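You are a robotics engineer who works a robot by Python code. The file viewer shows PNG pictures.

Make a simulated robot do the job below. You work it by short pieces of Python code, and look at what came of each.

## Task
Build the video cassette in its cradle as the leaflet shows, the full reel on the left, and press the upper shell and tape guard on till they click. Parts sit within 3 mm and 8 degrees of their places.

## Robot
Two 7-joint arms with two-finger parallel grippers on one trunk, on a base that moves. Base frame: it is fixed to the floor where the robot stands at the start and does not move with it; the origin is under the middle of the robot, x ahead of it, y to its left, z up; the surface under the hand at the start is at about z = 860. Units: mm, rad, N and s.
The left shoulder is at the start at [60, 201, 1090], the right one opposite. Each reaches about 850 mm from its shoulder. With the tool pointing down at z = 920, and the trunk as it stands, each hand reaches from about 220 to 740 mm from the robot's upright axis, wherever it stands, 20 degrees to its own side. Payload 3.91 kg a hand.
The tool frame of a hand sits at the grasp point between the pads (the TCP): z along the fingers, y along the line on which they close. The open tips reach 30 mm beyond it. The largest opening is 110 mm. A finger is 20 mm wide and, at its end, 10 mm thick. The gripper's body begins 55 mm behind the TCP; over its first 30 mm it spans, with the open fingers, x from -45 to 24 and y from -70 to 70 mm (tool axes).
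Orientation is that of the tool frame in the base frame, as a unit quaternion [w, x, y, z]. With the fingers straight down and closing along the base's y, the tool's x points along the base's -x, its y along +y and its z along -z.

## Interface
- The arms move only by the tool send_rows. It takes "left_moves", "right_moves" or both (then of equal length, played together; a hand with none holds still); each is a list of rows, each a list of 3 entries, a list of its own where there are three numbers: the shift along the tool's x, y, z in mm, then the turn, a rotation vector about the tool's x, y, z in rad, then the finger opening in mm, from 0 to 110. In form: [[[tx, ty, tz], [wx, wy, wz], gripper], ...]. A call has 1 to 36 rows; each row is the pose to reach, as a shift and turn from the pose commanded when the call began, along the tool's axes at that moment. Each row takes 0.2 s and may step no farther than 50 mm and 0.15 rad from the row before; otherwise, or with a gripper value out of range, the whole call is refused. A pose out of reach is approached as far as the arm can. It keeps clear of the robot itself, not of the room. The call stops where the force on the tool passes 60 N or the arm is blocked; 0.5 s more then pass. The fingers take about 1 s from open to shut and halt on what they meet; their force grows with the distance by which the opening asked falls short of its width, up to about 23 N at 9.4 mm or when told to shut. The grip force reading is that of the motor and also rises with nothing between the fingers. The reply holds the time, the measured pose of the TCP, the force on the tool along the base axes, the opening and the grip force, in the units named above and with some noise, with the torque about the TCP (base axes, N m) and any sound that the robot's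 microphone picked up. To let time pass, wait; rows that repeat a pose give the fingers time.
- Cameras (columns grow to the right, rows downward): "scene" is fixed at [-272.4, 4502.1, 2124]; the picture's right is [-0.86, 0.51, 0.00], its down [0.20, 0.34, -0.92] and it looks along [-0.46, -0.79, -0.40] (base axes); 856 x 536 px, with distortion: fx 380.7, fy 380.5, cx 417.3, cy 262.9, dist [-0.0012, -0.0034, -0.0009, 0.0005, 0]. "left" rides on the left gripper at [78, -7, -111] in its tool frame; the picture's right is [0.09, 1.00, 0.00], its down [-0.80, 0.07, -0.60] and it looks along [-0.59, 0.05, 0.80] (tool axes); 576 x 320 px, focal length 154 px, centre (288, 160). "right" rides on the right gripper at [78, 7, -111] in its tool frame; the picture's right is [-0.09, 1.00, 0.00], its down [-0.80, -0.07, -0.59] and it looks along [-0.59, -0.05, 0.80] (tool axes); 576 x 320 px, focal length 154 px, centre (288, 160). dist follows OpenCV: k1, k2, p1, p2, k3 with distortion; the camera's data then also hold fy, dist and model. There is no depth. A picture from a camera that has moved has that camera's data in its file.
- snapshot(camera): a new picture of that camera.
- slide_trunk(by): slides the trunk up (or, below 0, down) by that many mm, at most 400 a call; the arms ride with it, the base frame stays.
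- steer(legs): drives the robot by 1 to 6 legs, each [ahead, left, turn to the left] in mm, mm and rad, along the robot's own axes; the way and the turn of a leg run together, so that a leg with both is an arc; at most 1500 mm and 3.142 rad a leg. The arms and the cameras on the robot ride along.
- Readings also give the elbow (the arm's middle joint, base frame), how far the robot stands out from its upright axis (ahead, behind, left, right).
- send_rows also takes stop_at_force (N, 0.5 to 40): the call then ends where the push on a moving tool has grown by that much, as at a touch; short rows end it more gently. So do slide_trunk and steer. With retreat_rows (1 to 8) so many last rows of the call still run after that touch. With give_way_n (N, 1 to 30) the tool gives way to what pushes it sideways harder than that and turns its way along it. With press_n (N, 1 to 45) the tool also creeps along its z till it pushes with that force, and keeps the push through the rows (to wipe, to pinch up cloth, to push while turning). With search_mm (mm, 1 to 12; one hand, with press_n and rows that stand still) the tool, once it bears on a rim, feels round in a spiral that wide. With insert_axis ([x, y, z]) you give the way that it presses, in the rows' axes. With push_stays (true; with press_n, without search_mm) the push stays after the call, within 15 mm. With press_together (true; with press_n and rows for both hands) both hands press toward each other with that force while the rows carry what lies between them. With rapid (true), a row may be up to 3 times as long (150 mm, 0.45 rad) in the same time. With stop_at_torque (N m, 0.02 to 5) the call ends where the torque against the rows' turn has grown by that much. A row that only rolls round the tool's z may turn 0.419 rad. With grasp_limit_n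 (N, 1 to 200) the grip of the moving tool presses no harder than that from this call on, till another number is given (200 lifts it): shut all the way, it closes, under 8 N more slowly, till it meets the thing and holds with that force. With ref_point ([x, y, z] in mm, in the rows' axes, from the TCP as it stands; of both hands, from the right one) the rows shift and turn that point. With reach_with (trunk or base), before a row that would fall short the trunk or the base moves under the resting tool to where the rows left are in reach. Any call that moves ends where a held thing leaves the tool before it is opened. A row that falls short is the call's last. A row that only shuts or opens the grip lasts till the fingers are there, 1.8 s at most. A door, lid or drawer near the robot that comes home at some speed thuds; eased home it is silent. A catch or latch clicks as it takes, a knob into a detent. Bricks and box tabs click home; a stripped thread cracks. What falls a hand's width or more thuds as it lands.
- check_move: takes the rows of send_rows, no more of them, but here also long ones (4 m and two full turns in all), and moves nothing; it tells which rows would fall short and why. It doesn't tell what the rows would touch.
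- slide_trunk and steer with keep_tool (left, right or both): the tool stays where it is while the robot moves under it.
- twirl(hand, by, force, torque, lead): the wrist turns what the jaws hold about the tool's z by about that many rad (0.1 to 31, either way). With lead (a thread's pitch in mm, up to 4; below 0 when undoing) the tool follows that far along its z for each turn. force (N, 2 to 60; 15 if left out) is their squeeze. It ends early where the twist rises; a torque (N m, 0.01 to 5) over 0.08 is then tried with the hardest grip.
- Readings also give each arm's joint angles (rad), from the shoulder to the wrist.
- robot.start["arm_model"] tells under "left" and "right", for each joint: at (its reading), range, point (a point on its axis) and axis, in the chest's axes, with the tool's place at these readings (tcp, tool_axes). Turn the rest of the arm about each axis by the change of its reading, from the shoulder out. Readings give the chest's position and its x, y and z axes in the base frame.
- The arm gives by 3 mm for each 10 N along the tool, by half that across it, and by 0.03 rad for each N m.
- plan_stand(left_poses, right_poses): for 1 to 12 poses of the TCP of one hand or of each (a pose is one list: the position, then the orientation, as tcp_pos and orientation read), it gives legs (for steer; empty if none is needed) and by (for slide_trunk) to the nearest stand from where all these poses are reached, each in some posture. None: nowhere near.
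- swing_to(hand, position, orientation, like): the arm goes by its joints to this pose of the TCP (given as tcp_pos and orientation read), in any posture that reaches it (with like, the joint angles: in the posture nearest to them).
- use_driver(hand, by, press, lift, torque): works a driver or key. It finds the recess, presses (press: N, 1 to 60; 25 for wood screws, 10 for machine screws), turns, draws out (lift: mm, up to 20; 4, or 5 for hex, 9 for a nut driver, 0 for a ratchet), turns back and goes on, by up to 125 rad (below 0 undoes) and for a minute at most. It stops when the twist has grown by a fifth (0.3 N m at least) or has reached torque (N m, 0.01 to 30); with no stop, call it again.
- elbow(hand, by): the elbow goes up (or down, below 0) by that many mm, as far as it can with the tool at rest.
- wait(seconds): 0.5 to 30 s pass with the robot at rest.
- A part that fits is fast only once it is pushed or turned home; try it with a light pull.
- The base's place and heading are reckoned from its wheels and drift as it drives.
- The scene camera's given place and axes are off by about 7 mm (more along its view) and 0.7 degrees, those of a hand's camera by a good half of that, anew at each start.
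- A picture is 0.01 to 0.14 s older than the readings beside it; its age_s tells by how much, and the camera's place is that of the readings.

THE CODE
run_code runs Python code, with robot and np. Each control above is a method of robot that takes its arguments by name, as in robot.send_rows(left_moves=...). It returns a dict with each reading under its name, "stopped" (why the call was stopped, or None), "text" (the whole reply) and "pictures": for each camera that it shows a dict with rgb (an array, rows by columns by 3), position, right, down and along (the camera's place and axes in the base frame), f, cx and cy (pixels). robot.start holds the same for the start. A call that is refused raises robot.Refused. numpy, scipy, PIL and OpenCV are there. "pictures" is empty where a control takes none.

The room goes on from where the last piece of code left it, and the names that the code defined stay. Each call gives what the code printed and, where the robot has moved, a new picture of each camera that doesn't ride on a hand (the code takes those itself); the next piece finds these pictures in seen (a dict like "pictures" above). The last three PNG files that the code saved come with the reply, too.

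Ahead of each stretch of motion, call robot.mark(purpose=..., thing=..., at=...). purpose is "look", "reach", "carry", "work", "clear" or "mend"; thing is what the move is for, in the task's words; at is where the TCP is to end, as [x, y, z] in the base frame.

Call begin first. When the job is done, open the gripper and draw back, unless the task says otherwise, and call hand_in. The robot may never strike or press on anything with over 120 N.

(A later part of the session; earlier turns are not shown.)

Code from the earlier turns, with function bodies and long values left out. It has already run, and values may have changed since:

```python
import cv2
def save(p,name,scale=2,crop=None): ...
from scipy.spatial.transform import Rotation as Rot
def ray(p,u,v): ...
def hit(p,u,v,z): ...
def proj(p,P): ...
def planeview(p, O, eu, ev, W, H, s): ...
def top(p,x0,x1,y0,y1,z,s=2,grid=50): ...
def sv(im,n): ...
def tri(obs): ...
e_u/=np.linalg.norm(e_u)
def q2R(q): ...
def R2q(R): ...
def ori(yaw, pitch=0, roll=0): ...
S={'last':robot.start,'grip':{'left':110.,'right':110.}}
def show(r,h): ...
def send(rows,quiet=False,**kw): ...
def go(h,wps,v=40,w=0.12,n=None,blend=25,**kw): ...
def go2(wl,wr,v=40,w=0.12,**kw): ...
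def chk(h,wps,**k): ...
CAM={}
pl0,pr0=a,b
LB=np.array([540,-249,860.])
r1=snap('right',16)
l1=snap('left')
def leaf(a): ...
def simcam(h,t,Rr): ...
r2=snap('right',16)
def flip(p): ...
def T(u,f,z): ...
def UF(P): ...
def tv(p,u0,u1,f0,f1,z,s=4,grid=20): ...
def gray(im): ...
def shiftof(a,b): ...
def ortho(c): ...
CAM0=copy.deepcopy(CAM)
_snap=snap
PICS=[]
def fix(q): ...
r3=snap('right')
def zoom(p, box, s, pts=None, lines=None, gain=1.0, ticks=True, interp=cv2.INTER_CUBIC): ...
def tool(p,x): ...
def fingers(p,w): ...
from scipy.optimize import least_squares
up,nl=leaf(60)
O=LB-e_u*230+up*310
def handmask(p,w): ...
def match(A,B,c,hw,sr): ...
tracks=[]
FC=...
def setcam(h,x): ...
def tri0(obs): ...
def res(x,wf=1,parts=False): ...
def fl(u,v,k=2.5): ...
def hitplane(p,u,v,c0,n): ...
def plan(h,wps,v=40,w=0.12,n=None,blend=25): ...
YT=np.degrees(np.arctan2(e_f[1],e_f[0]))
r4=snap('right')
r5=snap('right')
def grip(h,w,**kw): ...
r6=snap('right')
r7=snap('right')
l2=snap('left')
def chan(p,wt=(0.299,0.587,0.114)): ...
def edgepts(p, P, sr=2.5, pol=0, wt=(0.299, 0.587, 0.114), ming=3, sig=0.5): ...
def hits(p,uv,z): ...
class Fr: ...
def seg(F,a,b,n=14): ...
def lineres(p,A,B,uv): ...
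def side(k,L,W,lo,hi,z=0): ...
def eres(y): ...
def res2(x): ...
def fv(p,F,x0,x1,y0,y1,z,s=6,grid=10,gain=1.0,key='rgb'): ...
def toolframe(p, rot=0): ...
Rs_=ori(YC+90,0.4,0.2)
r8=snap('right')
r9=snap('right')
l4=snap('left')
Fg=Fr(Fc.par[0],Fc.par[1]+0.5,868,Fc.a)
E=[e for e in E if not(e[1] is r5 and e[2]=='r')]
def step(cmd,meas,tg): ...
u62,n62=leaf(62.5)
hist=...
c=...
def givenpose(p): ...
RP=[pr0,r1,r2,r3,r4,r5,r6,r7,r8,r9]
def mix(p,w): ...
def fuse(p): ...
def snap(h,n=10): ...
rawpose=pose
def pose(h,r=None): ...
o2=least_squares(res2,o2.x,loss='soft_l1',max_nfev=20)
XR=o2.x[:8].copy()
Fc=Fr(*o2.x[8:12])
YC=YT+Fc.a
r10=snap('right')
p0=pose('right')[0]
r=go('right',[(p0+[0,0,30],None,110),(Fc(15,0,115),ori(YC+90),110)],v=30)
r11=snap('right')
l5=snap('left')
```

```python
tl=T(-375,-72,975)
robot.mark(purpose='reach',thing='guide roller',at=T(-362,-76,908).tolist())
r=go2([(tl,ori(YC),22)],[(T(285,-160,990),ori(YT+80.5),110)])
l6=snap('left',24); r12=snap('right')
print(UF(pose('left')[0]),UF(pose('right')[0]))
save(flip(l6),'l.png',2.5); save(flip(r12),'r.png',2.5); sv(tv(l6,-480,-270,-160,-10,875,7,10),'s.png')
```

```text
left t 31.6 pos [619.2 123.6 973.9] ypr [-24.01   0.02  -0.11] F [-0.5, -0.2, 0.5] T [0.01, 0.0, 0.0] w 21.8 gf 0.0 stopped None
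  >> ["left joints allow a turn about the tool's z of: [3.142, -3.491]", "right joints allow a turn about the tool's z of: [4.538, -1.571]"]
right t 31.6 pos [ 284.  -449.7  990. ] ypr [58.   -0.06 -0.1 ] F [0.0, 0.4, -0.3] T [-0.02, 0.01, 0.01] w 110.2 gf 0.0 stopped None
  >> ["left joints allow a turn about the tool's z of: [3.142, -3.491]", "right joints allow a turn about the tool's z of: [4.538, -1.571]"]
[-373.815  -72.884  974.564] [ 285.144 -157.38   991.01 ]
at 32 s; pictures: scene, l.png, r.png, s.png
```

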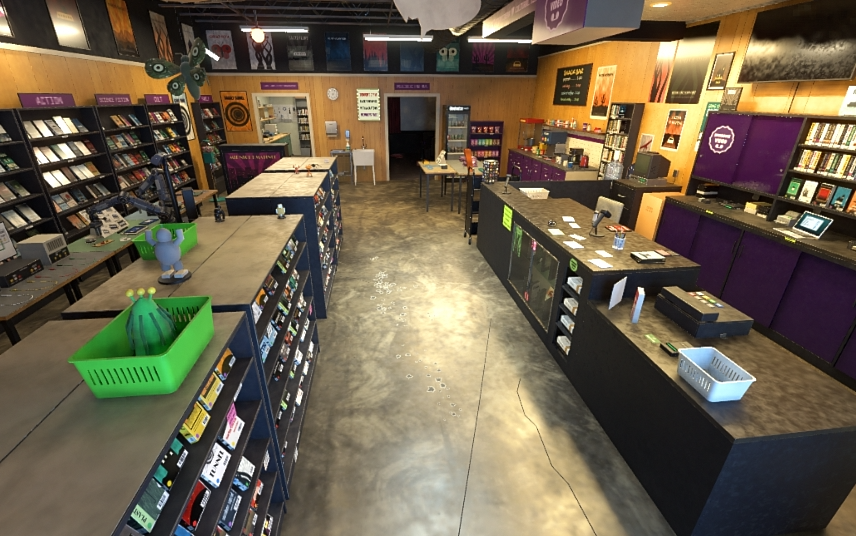

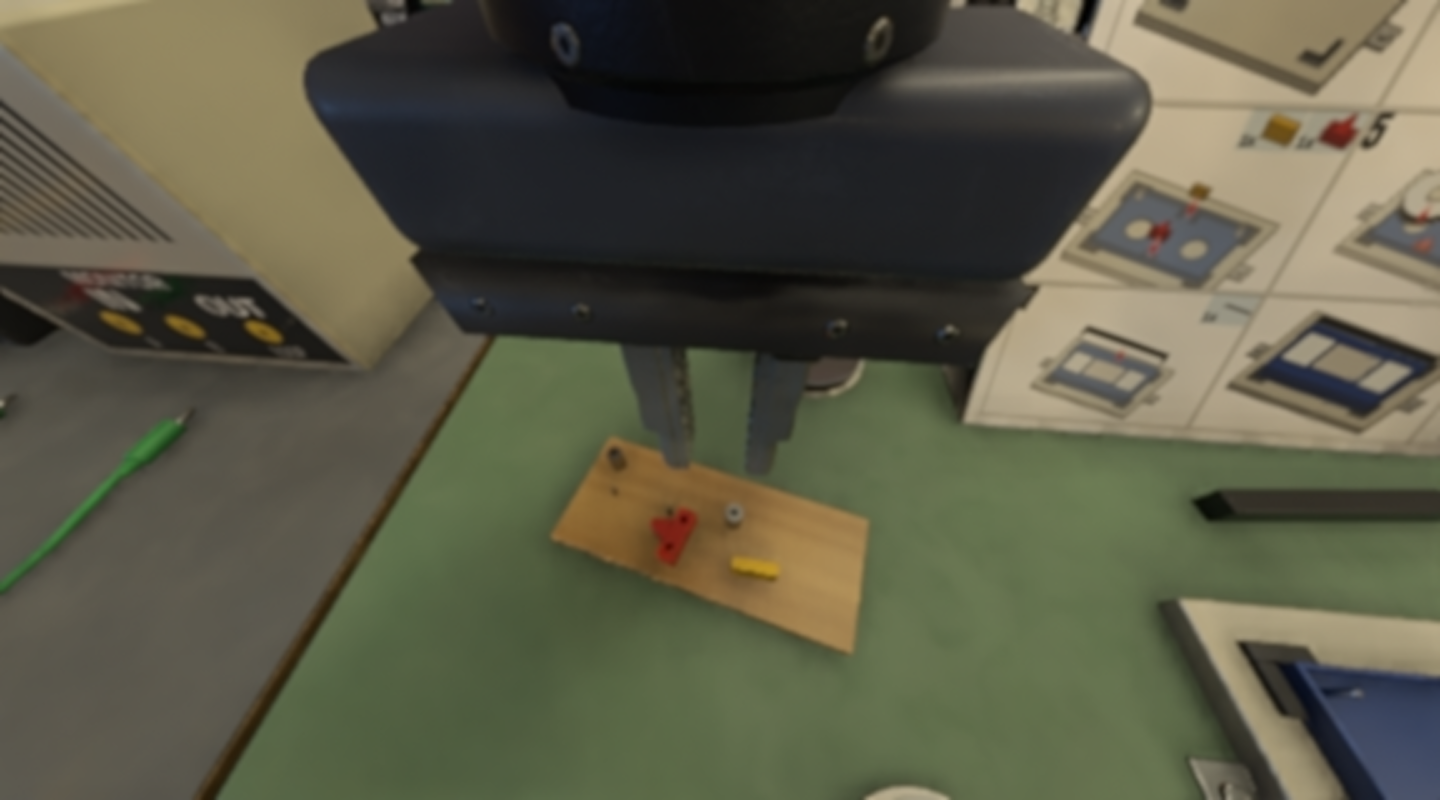

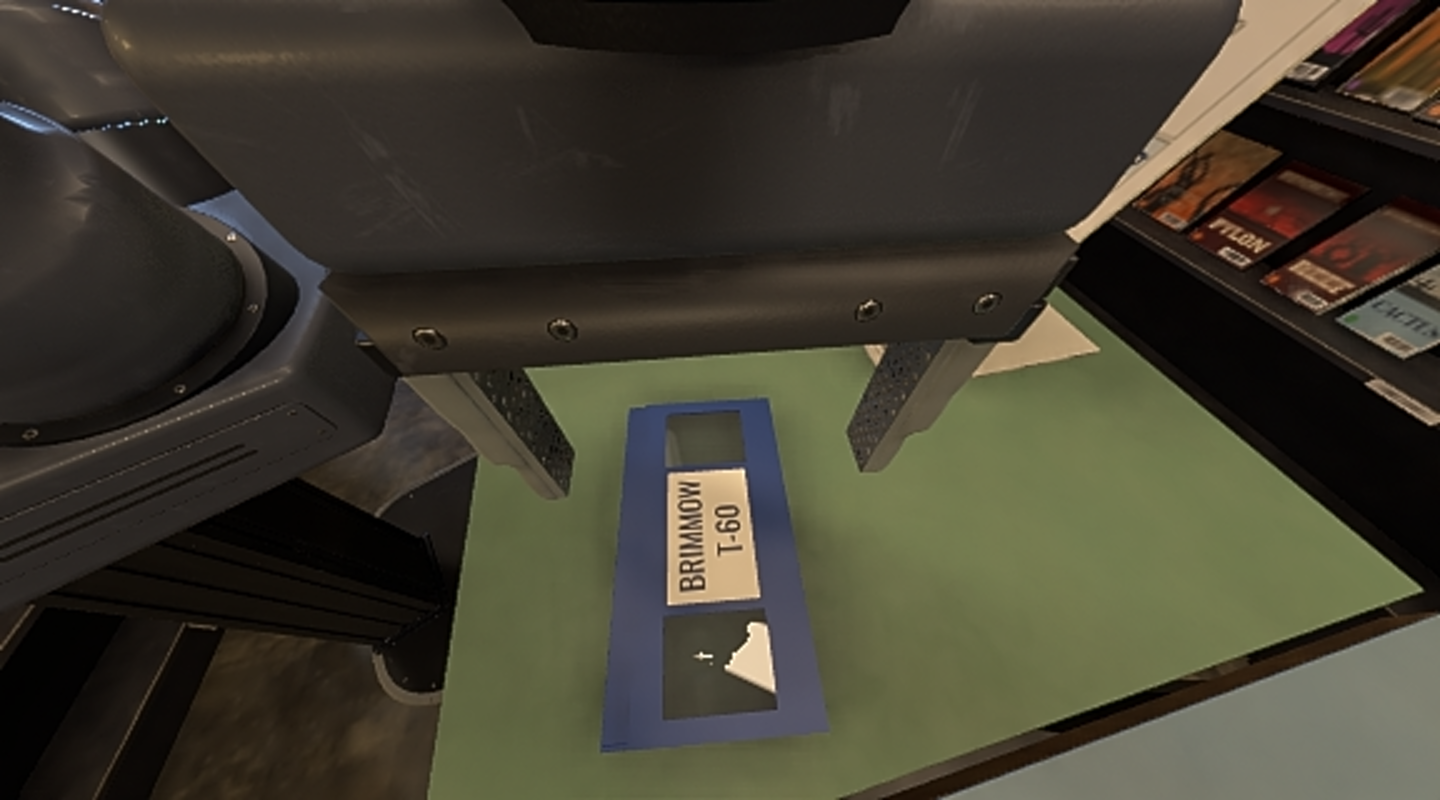

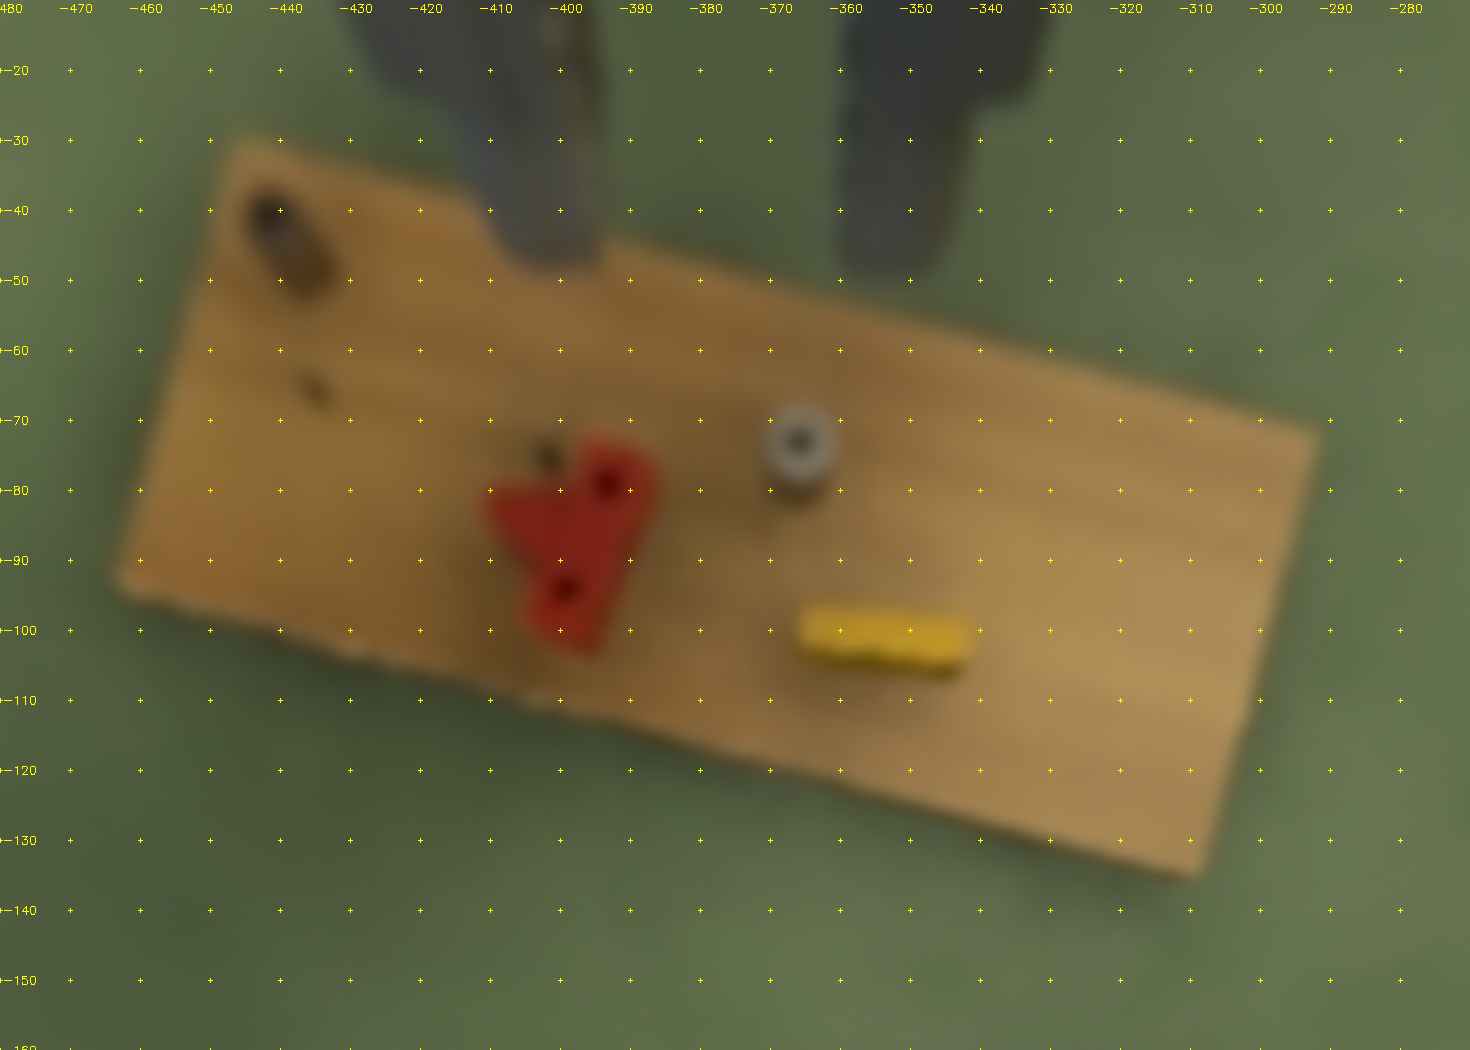

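```python
def deconv(p,sig=1.05,k=0.004):
    im=np.pad((p['f32']/255.),((16,16),(16,16),(0,0)),mode='reflect')
    fy=np.fft.fftfreq(im.shape[0])[:,None];fx=np.fft.fftfreq(im.shape[1])[None]
    H=np.exp(-2*np.pi**2*sig**2*(fx**2+fy**2)); G=H*(1+k)/(H*H+k)*np.exp(-2*np.pi**2*0.4**2*(fx**2+fy**2))
    out=np.real(np.fft.ifft2(np.fft.fft2(im,axes=(0,1))*G[...,None],axes=(0,1)))[16:-16,16:-16]*255
    q=dict(p); q['f32']=np.clip(out,0,255).astype(np.float32); q['rgb']=q['f32'].astype(np.uint8); return q
d6=deconv(l6); d5=deconv(l5)
sv(zoom(d6,(225,55,360,200),8,lines=fingers(l6,21.8),gain=1.5),'r.png')
sv(np.hstack([zoom(d5,(325,115,415,205),9,lines=fingers(l5,110.5),gain=1.8),zoom(d5,(170,110,260,200),9,lines=fingers(l5,110.5),gain=1.8)]),'s.png')
sv(np.vstack([zoom(d6,(165,170,425,225),6,gain=2.5),zoom(r12,(165,170,425,225),6,gain=2),zoom(d6,(165,265,425,320),6,gain=2.5),zoom(r12,(165,265,425,320),6,gain=2)]),'l.png')
```

```text
at 32 s; pictures: r.png, s.png, l.png
```

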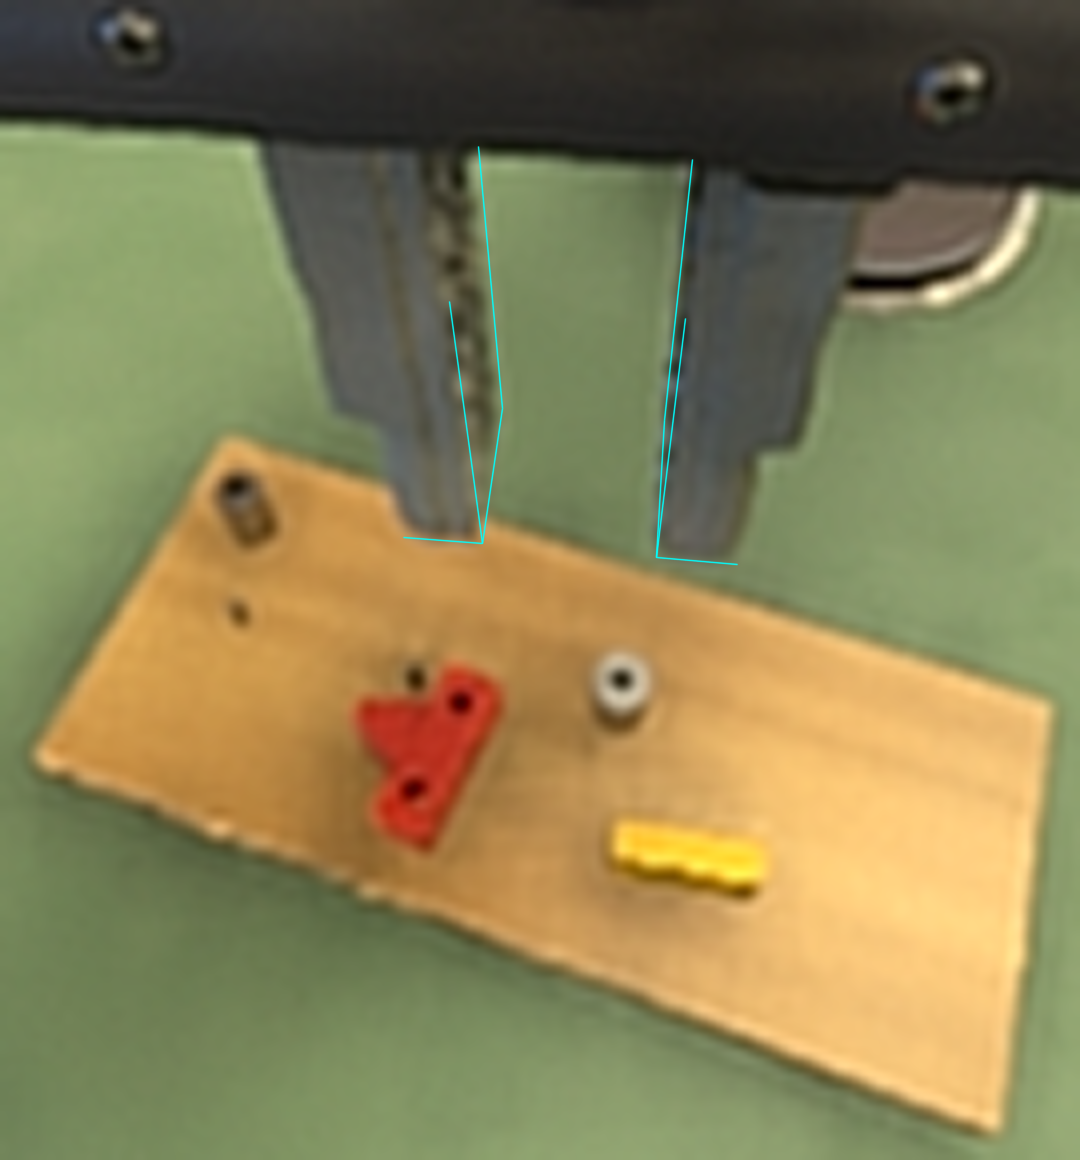

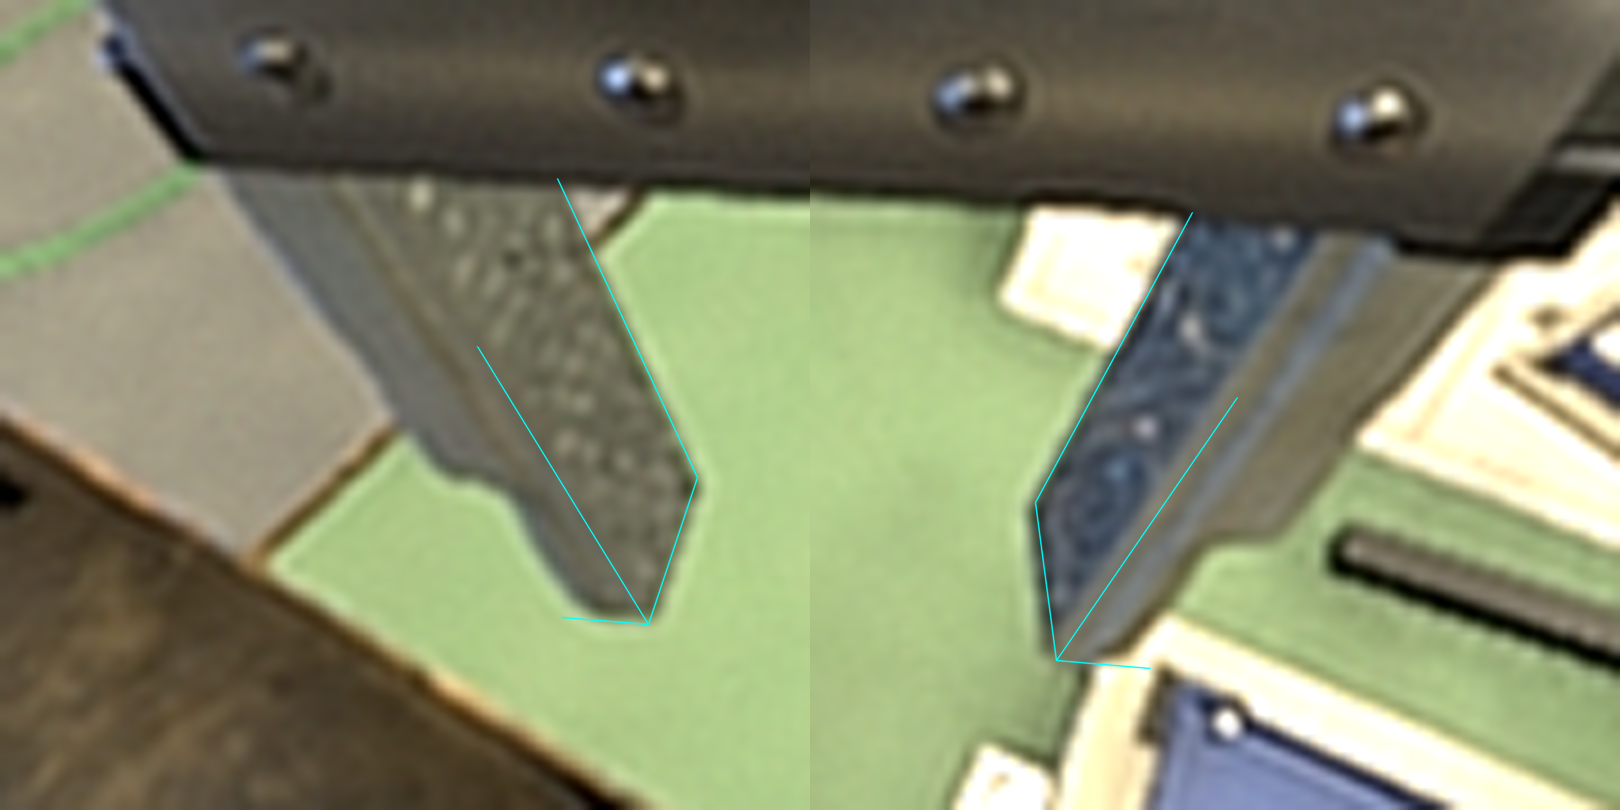

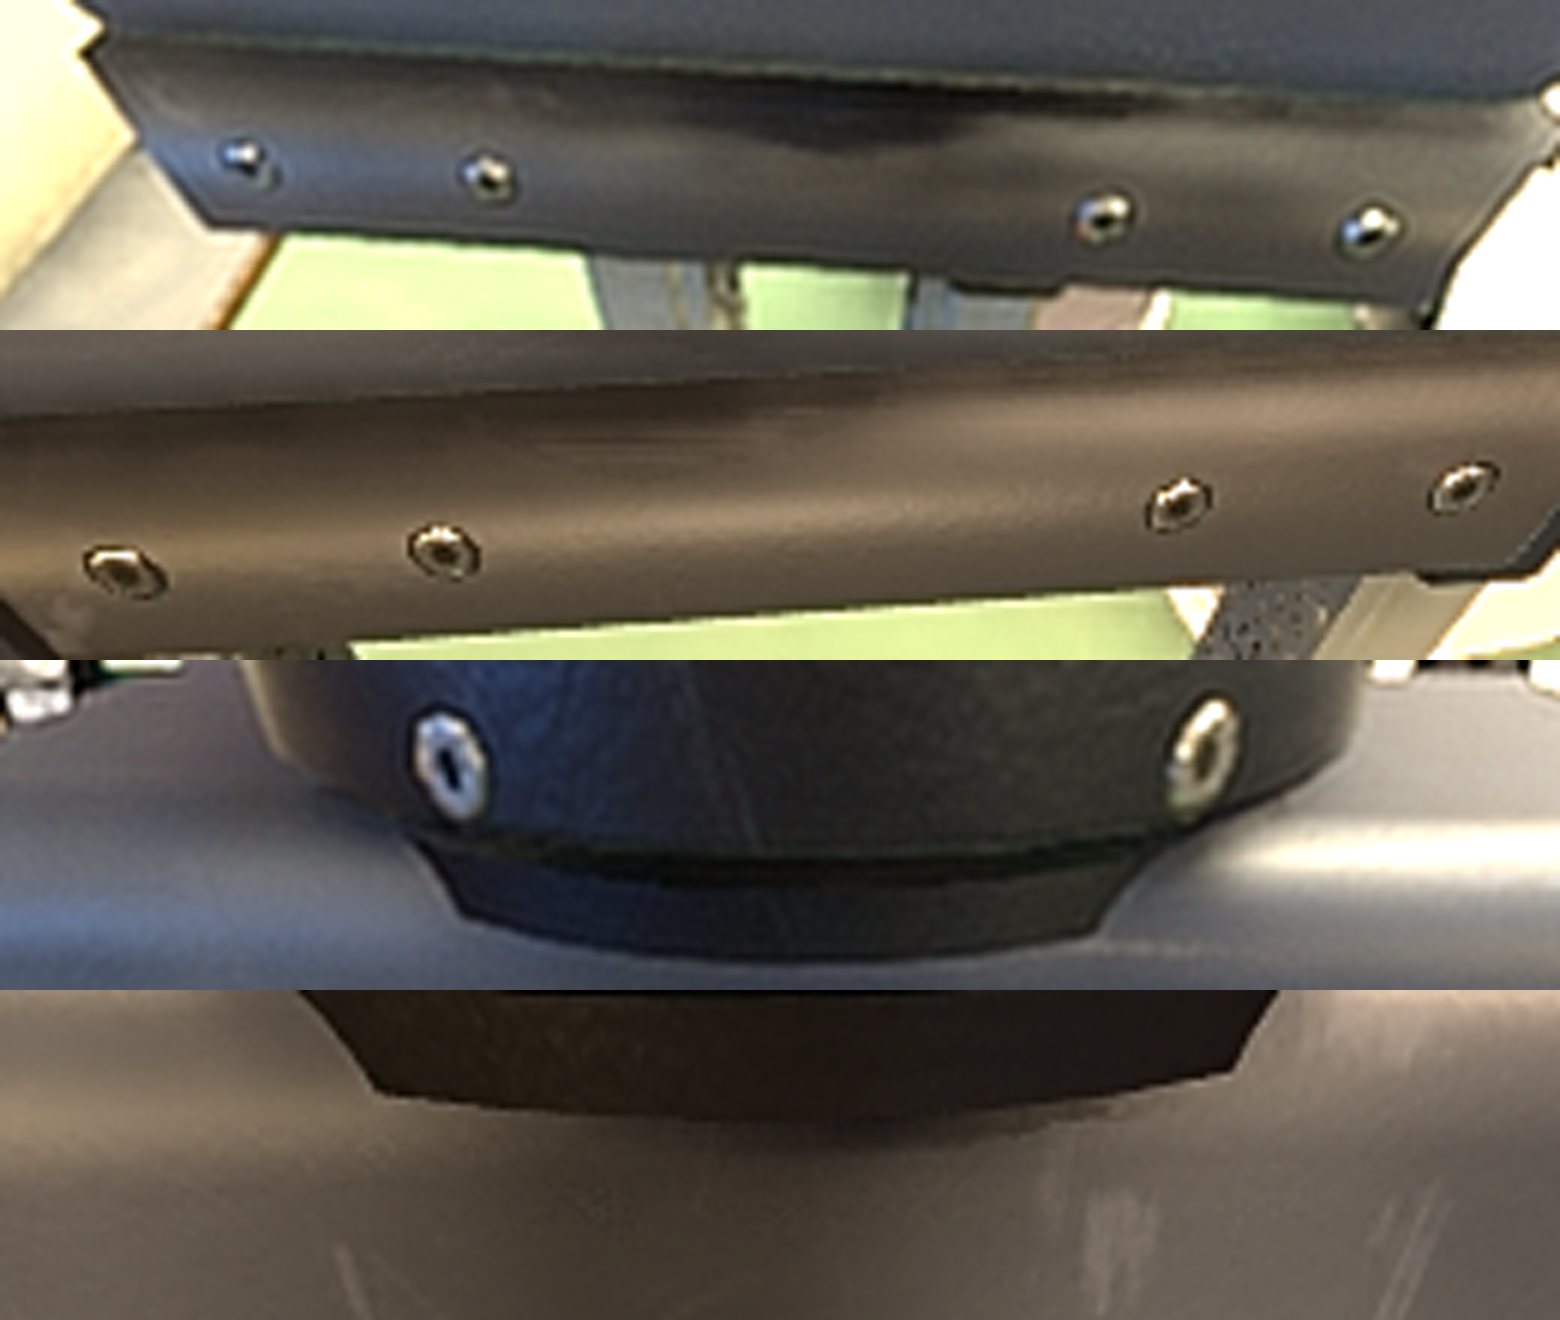

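```python
def Z(box,s,x,y): return box[2]-x/s,box[3]-y/s
b1=(165,170,425,225);b2=(165,265,425,320)
BODY={'left':[[Z(b1,6,248,163),Z(b1,6,1370,231)],[Z(b1,6,489,177),Z(b1,6,1104,217)],[Z(b2,6,463,256),Z(b2,6,1096,275)]],
      'right':[[Z(b1,6,125,242),Z(b1,6,1463,158)],[Z(b1,6,444,221),Z(b1,6,1178,175)],[Z(b2,6,378,103),Z(b2,6,1232,82)]]}
bA=(225,55,360,200);bB=(325,115,415,205);bC=(170,110,260,200)
FC['left']=[(21.8,1,10,*Z(bA,8,478,541)),(21.8,-1,10,*Z(bA,8,660,555)),(110.5,1,10,*Z(bB,9,653,621)),(110.5,1,-10,*Z(bB,9,700,480)),(110.5,-1,10,*Z(bC,9,240,657)),(110.5,-1,-10,*Z(bC,9,219,505))]
for p in PICS:
    if p['hand']=='left' and 'raw' not in p:
        d=deconv(p); p['raw']=p['f32']; p['f32']=d['f32']; p['rgb']=d['rgb']
def snap(h,n=None):
    q=_snap(h,n or (20 if h=='left' else 10)); q['tcp']=rawpose(h); fuse(fix(q)); S['fused'][h]=(S['last']['t'],q['tcp']); q['w']=S['last'][h+'_gripper_width']
    if h=='left': d=deconv(q); q['raw']=q['f32']; q['f32']=d['f32']; q['rgb']=d['rgb']
    return q
def addE(ob,p,F,L_,W_,ss_,**k):
    for kk,lo,hi in ss_:
        uv=edgepts(p,seg(F,*side(kk,L_,W_,lo,hi),max(3,int((hi-lo)/10))),**k)
        if len(uv): E.append((ob,p,kk,lo,hi,uv))
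for p in (pl0,l1): addE('c',p,Fc,229.4,149.3,[('f',-100,100),('r',-70,-20),('r',20,70)],wt=(1,0,0),sr=3)
addE('c',l6,Fc,229.4,149.3,[('f',-110,-10),('l',20,70)],wt=(1,0,0),sr=5)
addE('c',r11,Fc,229.4,149.3,[('f',-10,100),('n',-10,100),('l',20,55),('l',-55,-20)],wt=(1,0,0))
Fb=Fr(-377,-84,872,-15.2)
addE('b',l6,Fb,161,66,[('f',-10,75),('l',-28,5),('r',-28,28)],wt=(1,-0.5,0))
addE('b',l1,Fb,161,66,[('f',-30,75),('l',-28,0)],wt=(1,-0.5,0))
# leaflet patches for the left pictures
def lrect(p): return cv2.GaussianBlur(np.log(gray(planeview(p,O,e_u,-up,460,330,3))+20),(0,0),4.0)
RR={id(p):lrect(p) for p in (r1,r2,r3,pr0)}
for pL,w_,umax in ((l1,110,170),(l6,22,175)):
    A=lrect(pL); m=np.full((320,576),255,np.uint8); cv2.fillPoly(m,[np.array([(180,168),(150,205),(112,275),(125,320),(576,320),(576,0),(240,0),(240,120)] if w_>50 else [(182,172),(158,205),(112,275),(125,320),(576,320),(576,0),(240,0),(240,172)])],0)
    q=dict(pL);q['rgb']=m; m=planeview(q,O,e_u,-up,460,330,3)>250; n7=0
    for t in tracks:
        p,u,v=t[0]; X=hitplane(p,u,v,LB,nl)-O; x,y=int(round(X@e_u*3)),int(round(-X@up*3))
        if y<940 and m[y-45:y+45,x-45:x+45].all():
            mm=match(RR[id(p)],A,(x,y),45,30)
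            if mm and mm[1]>0.9:
                c=mm[0]+[X@e_u*3-x,-X@up*3-y]; t.append((pL,*proj(pL,O+e_u*c[0]/3-up*c[1]/3))); n7+=1
    print('patches',n7)
OBJ={'c':np.r_[Fc.par,229.4,149.3],'s':o2.x[14:20].copy(),'b':np.r_[Fb.par,161,66]}
CAL=np.r_[XR[:6],np.zeros(6),0.6,-0.5,9.7, 24,50,-62, 24,27,-62, 24,24,-100]
def BA(verbose=True,nf=12):
    global CAL
    ps_=[];
    for p in [e[1] for e in E]+[o[0] for t in tracks for o in t]:
        if not any(p is q for q in ps_): ps_.append(p)
    keys=list(OBJ); ix={id(p):i for i,p in enumerate(ps_)}
    ti=np.array([k for k,t in enumerate(tracks) for o in t]); pi=np.array([ix[id(o[0])] for t in tracks for o in t]); uvs=np.array([o[1:] for t in tracks for o in t])
    def f(x,parts=False):
        for h,xx in (('right',x[:6]),('left',x[6:12])):
            dR=Rot.from_rotvec(np.radians(xx[3:6])); CAM[h]=dict(pos=CAM0[h]['pos']+xx[:3],**{k:dR.apply(CAM0[h][k]) for k in ('right','down','along')})
        ob={k:x[24+6*i:30+6*i] for i,k in enumerate(keys)}; dp=x[24+6*len(keys):].reshape(-1,3)
        cs=[simcam(p['hand'],p['tcp'][0]+d,p['tcp'][1]) for p,d in zip(ps_,dp)]
        Pn=np.array([c['position'] for c in cs])[pi]; M=np.array([[c['right'],c['down'],c['along']] for c in cs])[pi]
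        d=np.einsum('ni,nij->nj',np.c_[(uvs-[288,160])/154.5,np.ones(len(uvs))],M); d/=np.linalg.norm(d,axis=1)[:,None]
        Q=np.eye(3)-d[:,:,None]*d[:,None,:]; A=np.zeros((len(tracks),3,3)); b=np.zeros((len(tracks),3)); np.add.at(A,ti,Q); np.add.at(b,ti,np.einsum('nij,nj->ni',Q,Pn))
        X=np.linalg.solve(A,b[...,None])[...,0]; cc=np.einsum('nij,nj->ni',M,X[ti]-Pn); a=cc[:,:2]/cc[:,2:]*154.5+[288,160]-uvs
        Xl=X[:73]; c0=Xl.mean(0); n=np.linalg.svd(Xl-c0,full_matrices=False)[2][2]; pl_=(Xl-c0)@n*np.sign(n[2])
        hb=[]
        for h in ('right','left'):
            c=simcam(h,np.zeros(3),Rot.identity())
            hb+=[proj(c,[xx/10*x[14],sg*(w/2+x[12]),30+x[13]])-[u,v] for w,sg,xx,u,v in FC[h]]
            for k in range(3):
                for sg,uv in zip((1,-1),BODY[h][k]): hb.append(proj(c,x[15+3*k:18+3*k]*[1,sg,1])-uv)
        Fm={k:Fr(*v[:4]) for k,v in ob.items()}; er=[]
        for o_,p,k,lo,hi,uv in E:
            aa,bb=side(k,ob[o_][4],ob[o_][5],lo,hi); er.append(lineres(cs[ix[id(p)]],Fm[o_](aa),Fm[o_](bb),uv))
        if parts: return a,np.array(hb),er,dp,ob,X
        return np.r_[a.ravel()/0.6,pl_/1.5,np.ravel(hb)/0.35,np.concatenate([e/0.3/max(1,len(e)/3)**.5 for e in er]),dp.ravel()/0.55,x[0:3]/5,x[3:6]/0.3,x[6:9]/5,x[9:12]/0.3,x[12],x[13]/0.6,(x[14]-10)/0.5]
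    o=least_squares(f,np.r_[CAL,np.concatenate([OBJ[k] for k in keys]),np.zeros(3*len(ps_))],loss='soft_l1',max_nfev=nf)
    a,hb,er,dp,ob,X=f(o.x,True); CAL=o.x[:24].copy(); OBJ.update({k:v.copy() for k,v in ob.items()}); setcam('right',CAL[:6]); setcam('left',CAL[6:12])
    if verbose:
        print('cal',CAL); print(OBJ); print('track',a.std(),'hand',hb.T.round(1)); print('dp',dp.T.round(1))
        print([(e[0],e[1]['hand'][0],ix[id(e[1])],e[2],float(rr.mean().round(2))) for e,rr in zip(E,er) if abs(rr.mean())>0.3])
    return X
X=BA(nf=25)
```

```text
patches 36
patches 12
cal [ -6.909  -2.853   4.435  -0.116  -0.188   0.191   2.168  -0.894  -4.058
  -0.114  -0.028  -0.082   0.825  -0.115   9.623  22.299  46.481 -62.952
  22.347  25.502 -62.999  22.465  16.728 -97.665]
{'c': array([ -25.227, -176.536,  872.145,   -0.86 ,  229.804,  149.487]), 's': array([290.281, 113.254, 871.73 , -86.797, 183.684, 100.378]), 'b': array([-377.43 ,  -82.132,  873.969,  -15.207,  164.507,   66.848])}
track 0.5391558690316867 hand [[ 0.1 -0.  -0.1  0.1  0.2  0.4  0.1 -0.1  0.4 -0.   0.1 -0.1 -0.1 -0.2
  -0.1  0.   0.2  0.2 -0.1  0.   0.3  0.1 -0.5 -0.1 -0.2 -0.1  0.3  0.1]
 [ 0.   0.  -0.4 -0.3 -0.   0.2 -0.  -0.1  0.1  0.3  0.   0.3 -0.   0.1
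  -0.2 -0.   0.2  0.1  0.1 -0.3  0.1 -0.2 -0.3 -0.1 -0.3  0.2  0.1  0.1]]
dp [[-0.   0.1  0.5 -0.1  0.1 -0.3 -0.2 -0.1 -0.5 -0.3 -0.3  0.5  0.6]
 [-0.1  0.3 -0.4  0.3  0.3  0.4 -0.4  0.   0.2 -0.2  0.2 -0.2 -0.3]
 [-0.1  0.3  0.2  0.1  0.2 -0.1 -0.4  0.1 -0.7  0.1 -0.1 -0.1  0.3]]
[]
at 32 s; pictures: none, as the robot has not moved
```

```python
Fc=Fr(*OBJ['c'][:4]); YC=YT+Fc.a
print('r9->r10 corner',shiftof(r9['rgb'][8:55,190:235],r10['rgb'][8:55,190:235]),'hole',shiftof(r9['rgb'][55:115,258:318],r10['rgb'][55:115,258:318]),'far hole',shiftof(r9['rgb'][150:175,272:316],r10['rgb'][150:175,272:316]))
Fs=Fr(Fc.par[0],Fc.par[1]-0.7,885.5,Fc.a)
addE('S',r10,Fs,183.7,101,[('n',25,65),('f',25,65),('n',-42,-22),('f',-42,-22),('r',-10,22)],wt=(0.5,0.5,-1))
addE('S',r11,Fs,183.7,101,[('n',-55,65),('f',-55,65),('l',-22,22),('r',-22,22)],wt=(0.5,0.5,-1))
addE('S',l6,Fs,183.7,101,[('f',-60,-35)],wt=(0.5,0.5,-1))
addE('S',l5,Fs,183.7,101,[('f',-50,60),('r',-20,20)],wt=(0.5,0.5,-1))
OBJ['S']=np.r_[Fs.par,183.7,100.4]
X=BA(); Fc=Fr(*OBJ['c'][:4]); Fs=Fr(*OBJ['S'][:4])
sv(np.vstack([tv(l6,-460,-320,-115,-30,874,7,10),tv(l6,-460,-320,-115,-30,890,7,10)]),'l.png')
sv(np.vstack([tv(l5,-460,-320,-115,-30,890,7,10),tv(pr0,-460,-320,-115,-30,890,7,10)]),'r.png')
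sv(np.vstack([fv(r11,Fs,-105,105,15,65,5,7.5,gain=1.6),fv(r10,Fs,-105,105,15,65,5,7.5,gain=1.6),fv(l6,Fs,-105,105,15,65,5,7.5,gain=1.6)]),'s.png')
```

```text
r9->r10 corner [-0.334  0.598] hole [-0.318  0.381] far hole [-0.159  0.128]
cal [ -6.895  -2.942   4.387  -0.137  -0.207   0.187   2.018  -0.719  -3.976
  -0.073  -0.024  -0.079   0.791  -0.24    9.614  23.202  45.629 -63.822
  23.193  25.061 -63.814  23.43   16.4   -97.904]
{'c': array([ -25.311, -176.434,  872.305,   -0.863,  229.828,  149.479]), 's': array([290.31 , 113.422, 871.62 , -86.793, 183.919, 100.496]), 'b': array([-377.559,  -80.423,  869.938,  -15.185,  167.635,   67.656]), 'S': array([ -26.021, -177.48 ,  885.152,   -0.804,  183.835,  100.641])}
track 0.5409961372075326 hand [[ 0.1  0.  -0.1  0.2  0.2  0.4  0.1 -0.1  0.5 -0.   0.  -0.1 -0.1 -0.2
  -0.1  0.   0.1  0.1 -0.1  0.   0.2  0.  -0.4 -0.1 -0.2 -0.1  0.2  0.1]
 [ 0.   0.  -0.5 -0.3 -0.   0.2 -0.  -0.1  0.1  0.3  0.   0.3 -0.1  0.1
  -0.2  0.   0.2  0.1  0.  -0.3  0.1 -0.3 -0.2 -0.2 -0.3  0.2  0.1  0.1]]
dp [[-0.   0.2  0.4 -0.   0.1 -0.2 -0.2 -0.  -0.5 -0.2 -0.3  0.6  0.8 -0.6
   0.2]
 [-0.2  0.2 -0.5  0.2  0.3  0.4 -0.4  0.   0.2 -0.1  0.3 -0.2 -0.3  0.2
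  -0.3]
 [-0.1  0.4  0.2  0.1  0.2 -0.1 -0.3  0.1 -0.6  0.1 -0.2 -0.1  0.3 -0.8
   0.3]]
[]
at 32 s; pictures: l.png, r.png, s.png
```

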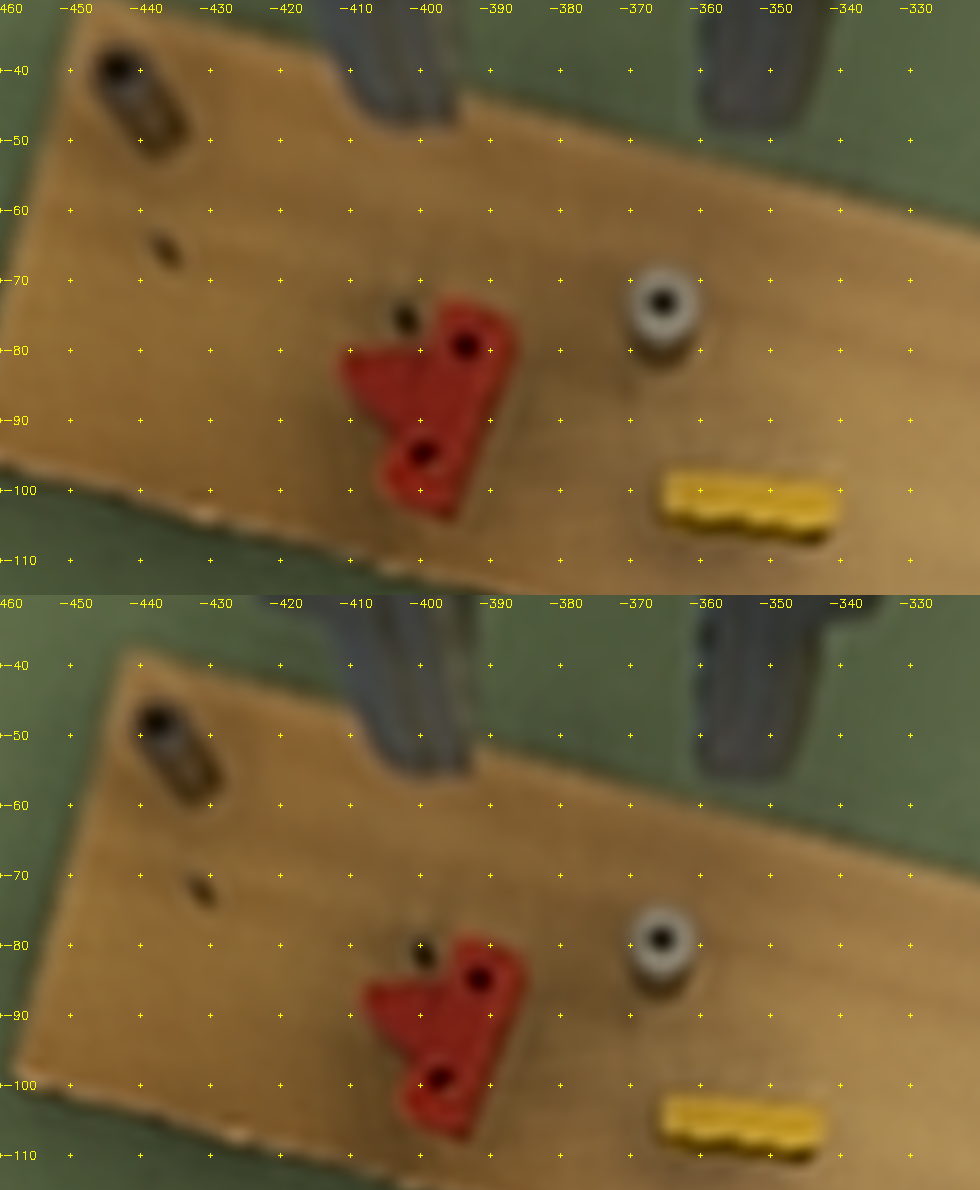

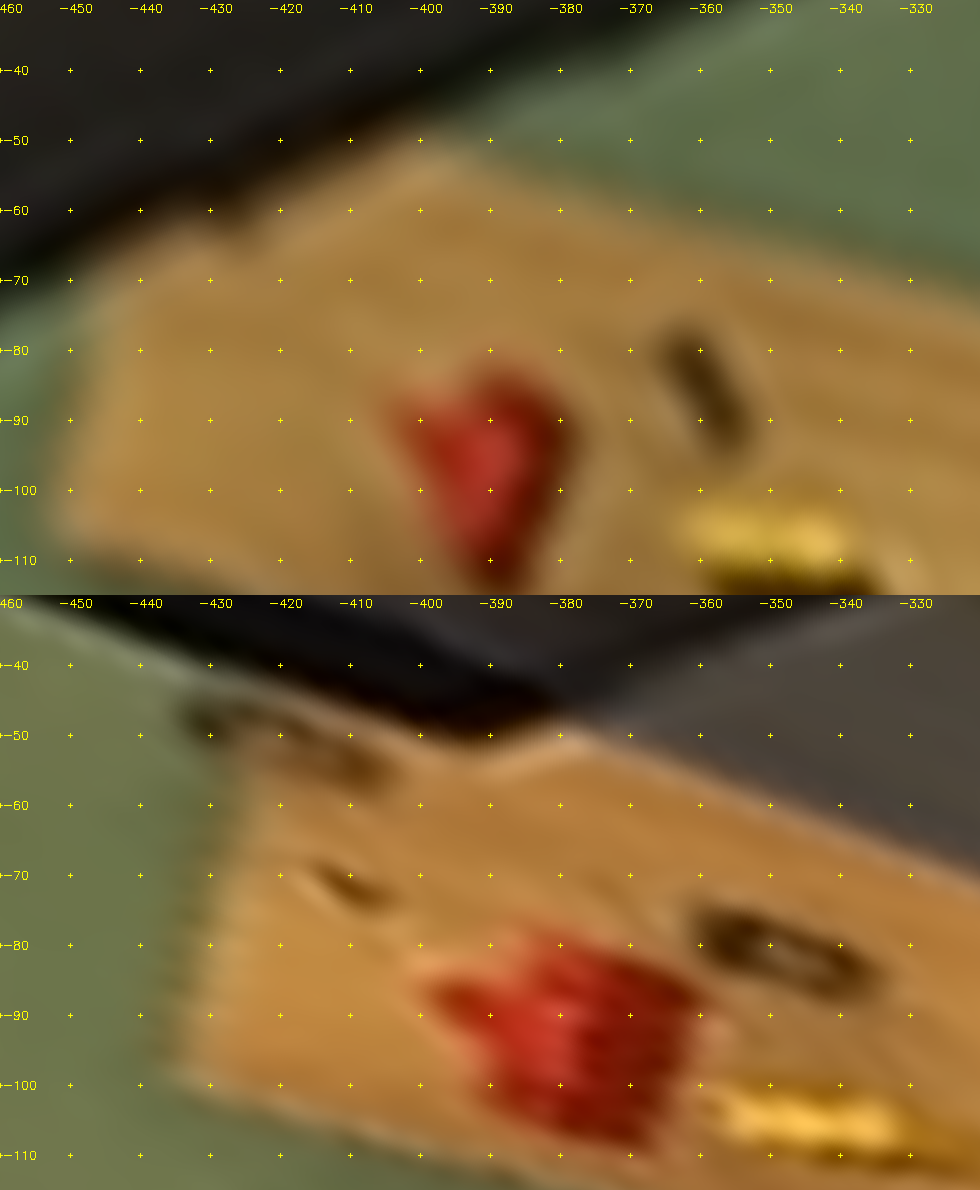

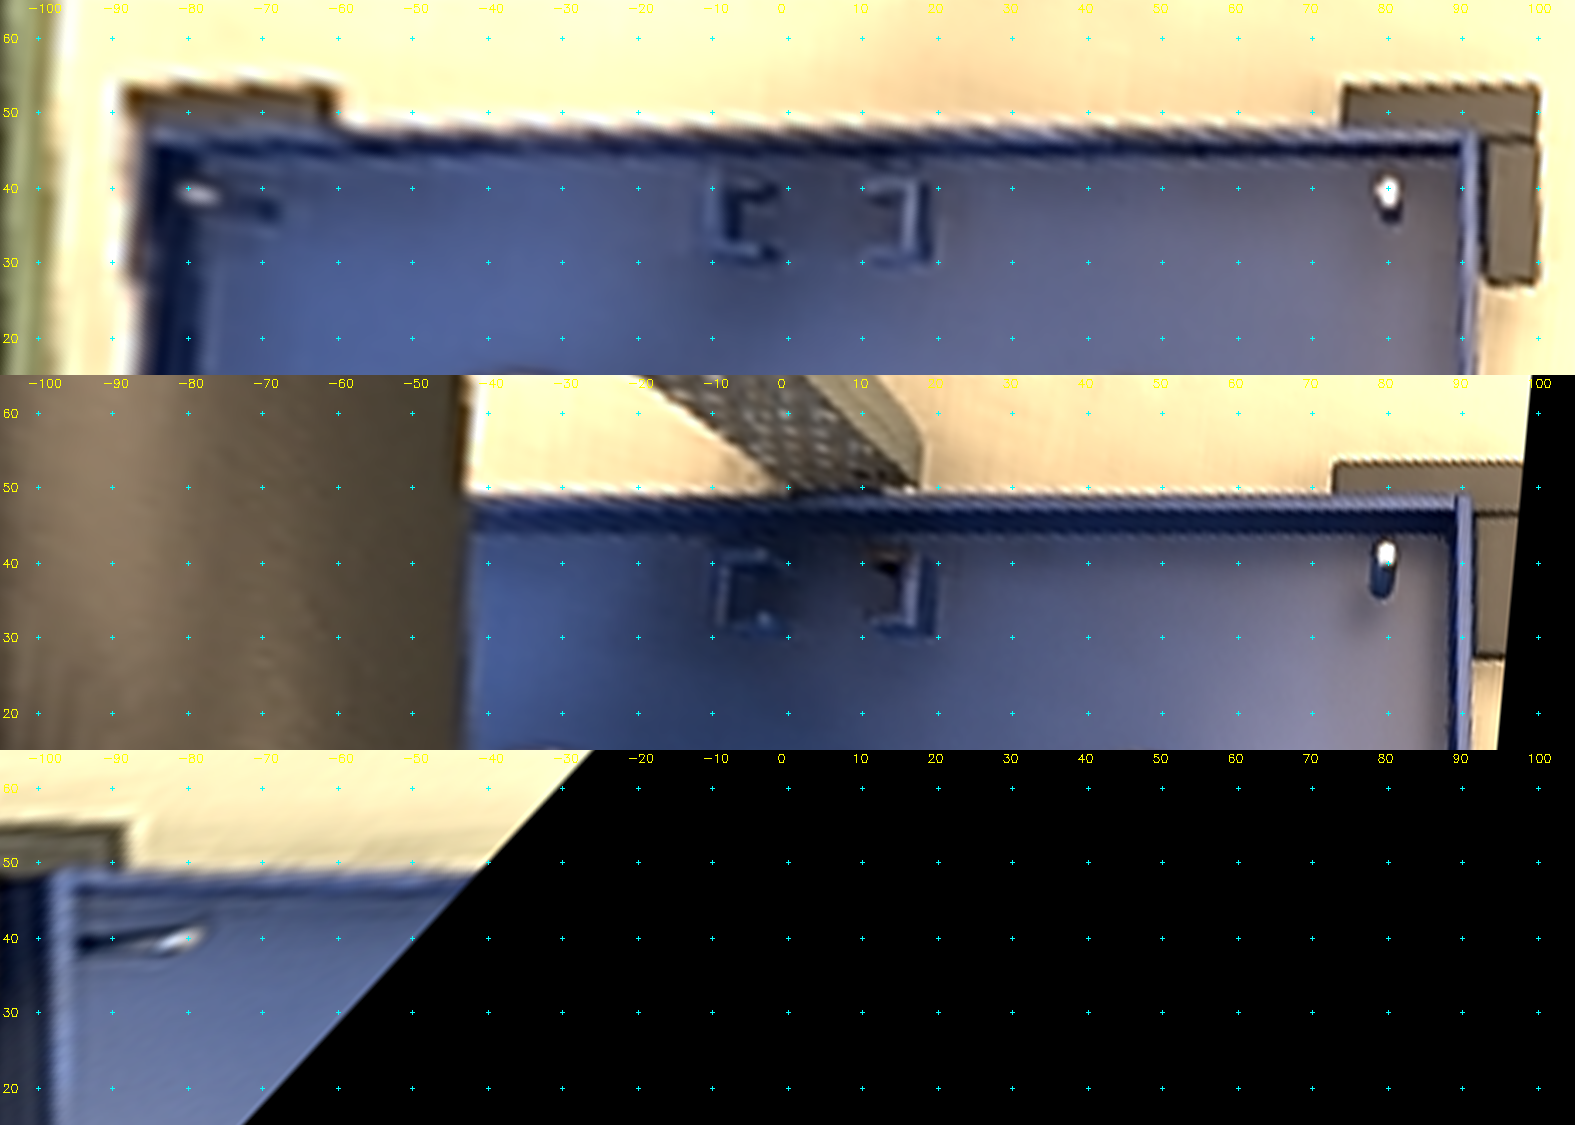

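```python
YS=YT+Fs.a; RL=ori(YS)
r=go('left',[(T(-365.5,-76.7,945),RL,22),(T(-365.5,-76.7,922),RL,22)],v=20)
l7=snap('left'); print(UF(pose('left')[0]))
sv(zoom(l7,(225,70,360,200),8,lines=fingers(l7,23),gain=1.6),'r.png')
sv(np.vstack([tv(l7,-450,-330,-112,-35,884,8,10),tv(l6,-450,-330,-112,-35,884,8,10)]),'l.png')
```

```text
left t 33.7 pos [611.6 118.4 924.4] ypr [-24.01   0.02  -0.11] F [0.6, 0.1, 0.4] T [-0.02, -0.01, 0.0] w 21.8 gf 0.0 stopped None
  >> ["left joints allow a turn about the tool's z of: [3.142, -3.665]"]
[-366.574  -77.443  924.164]
at 34 s; pictures: scene, r.png, l.png
```

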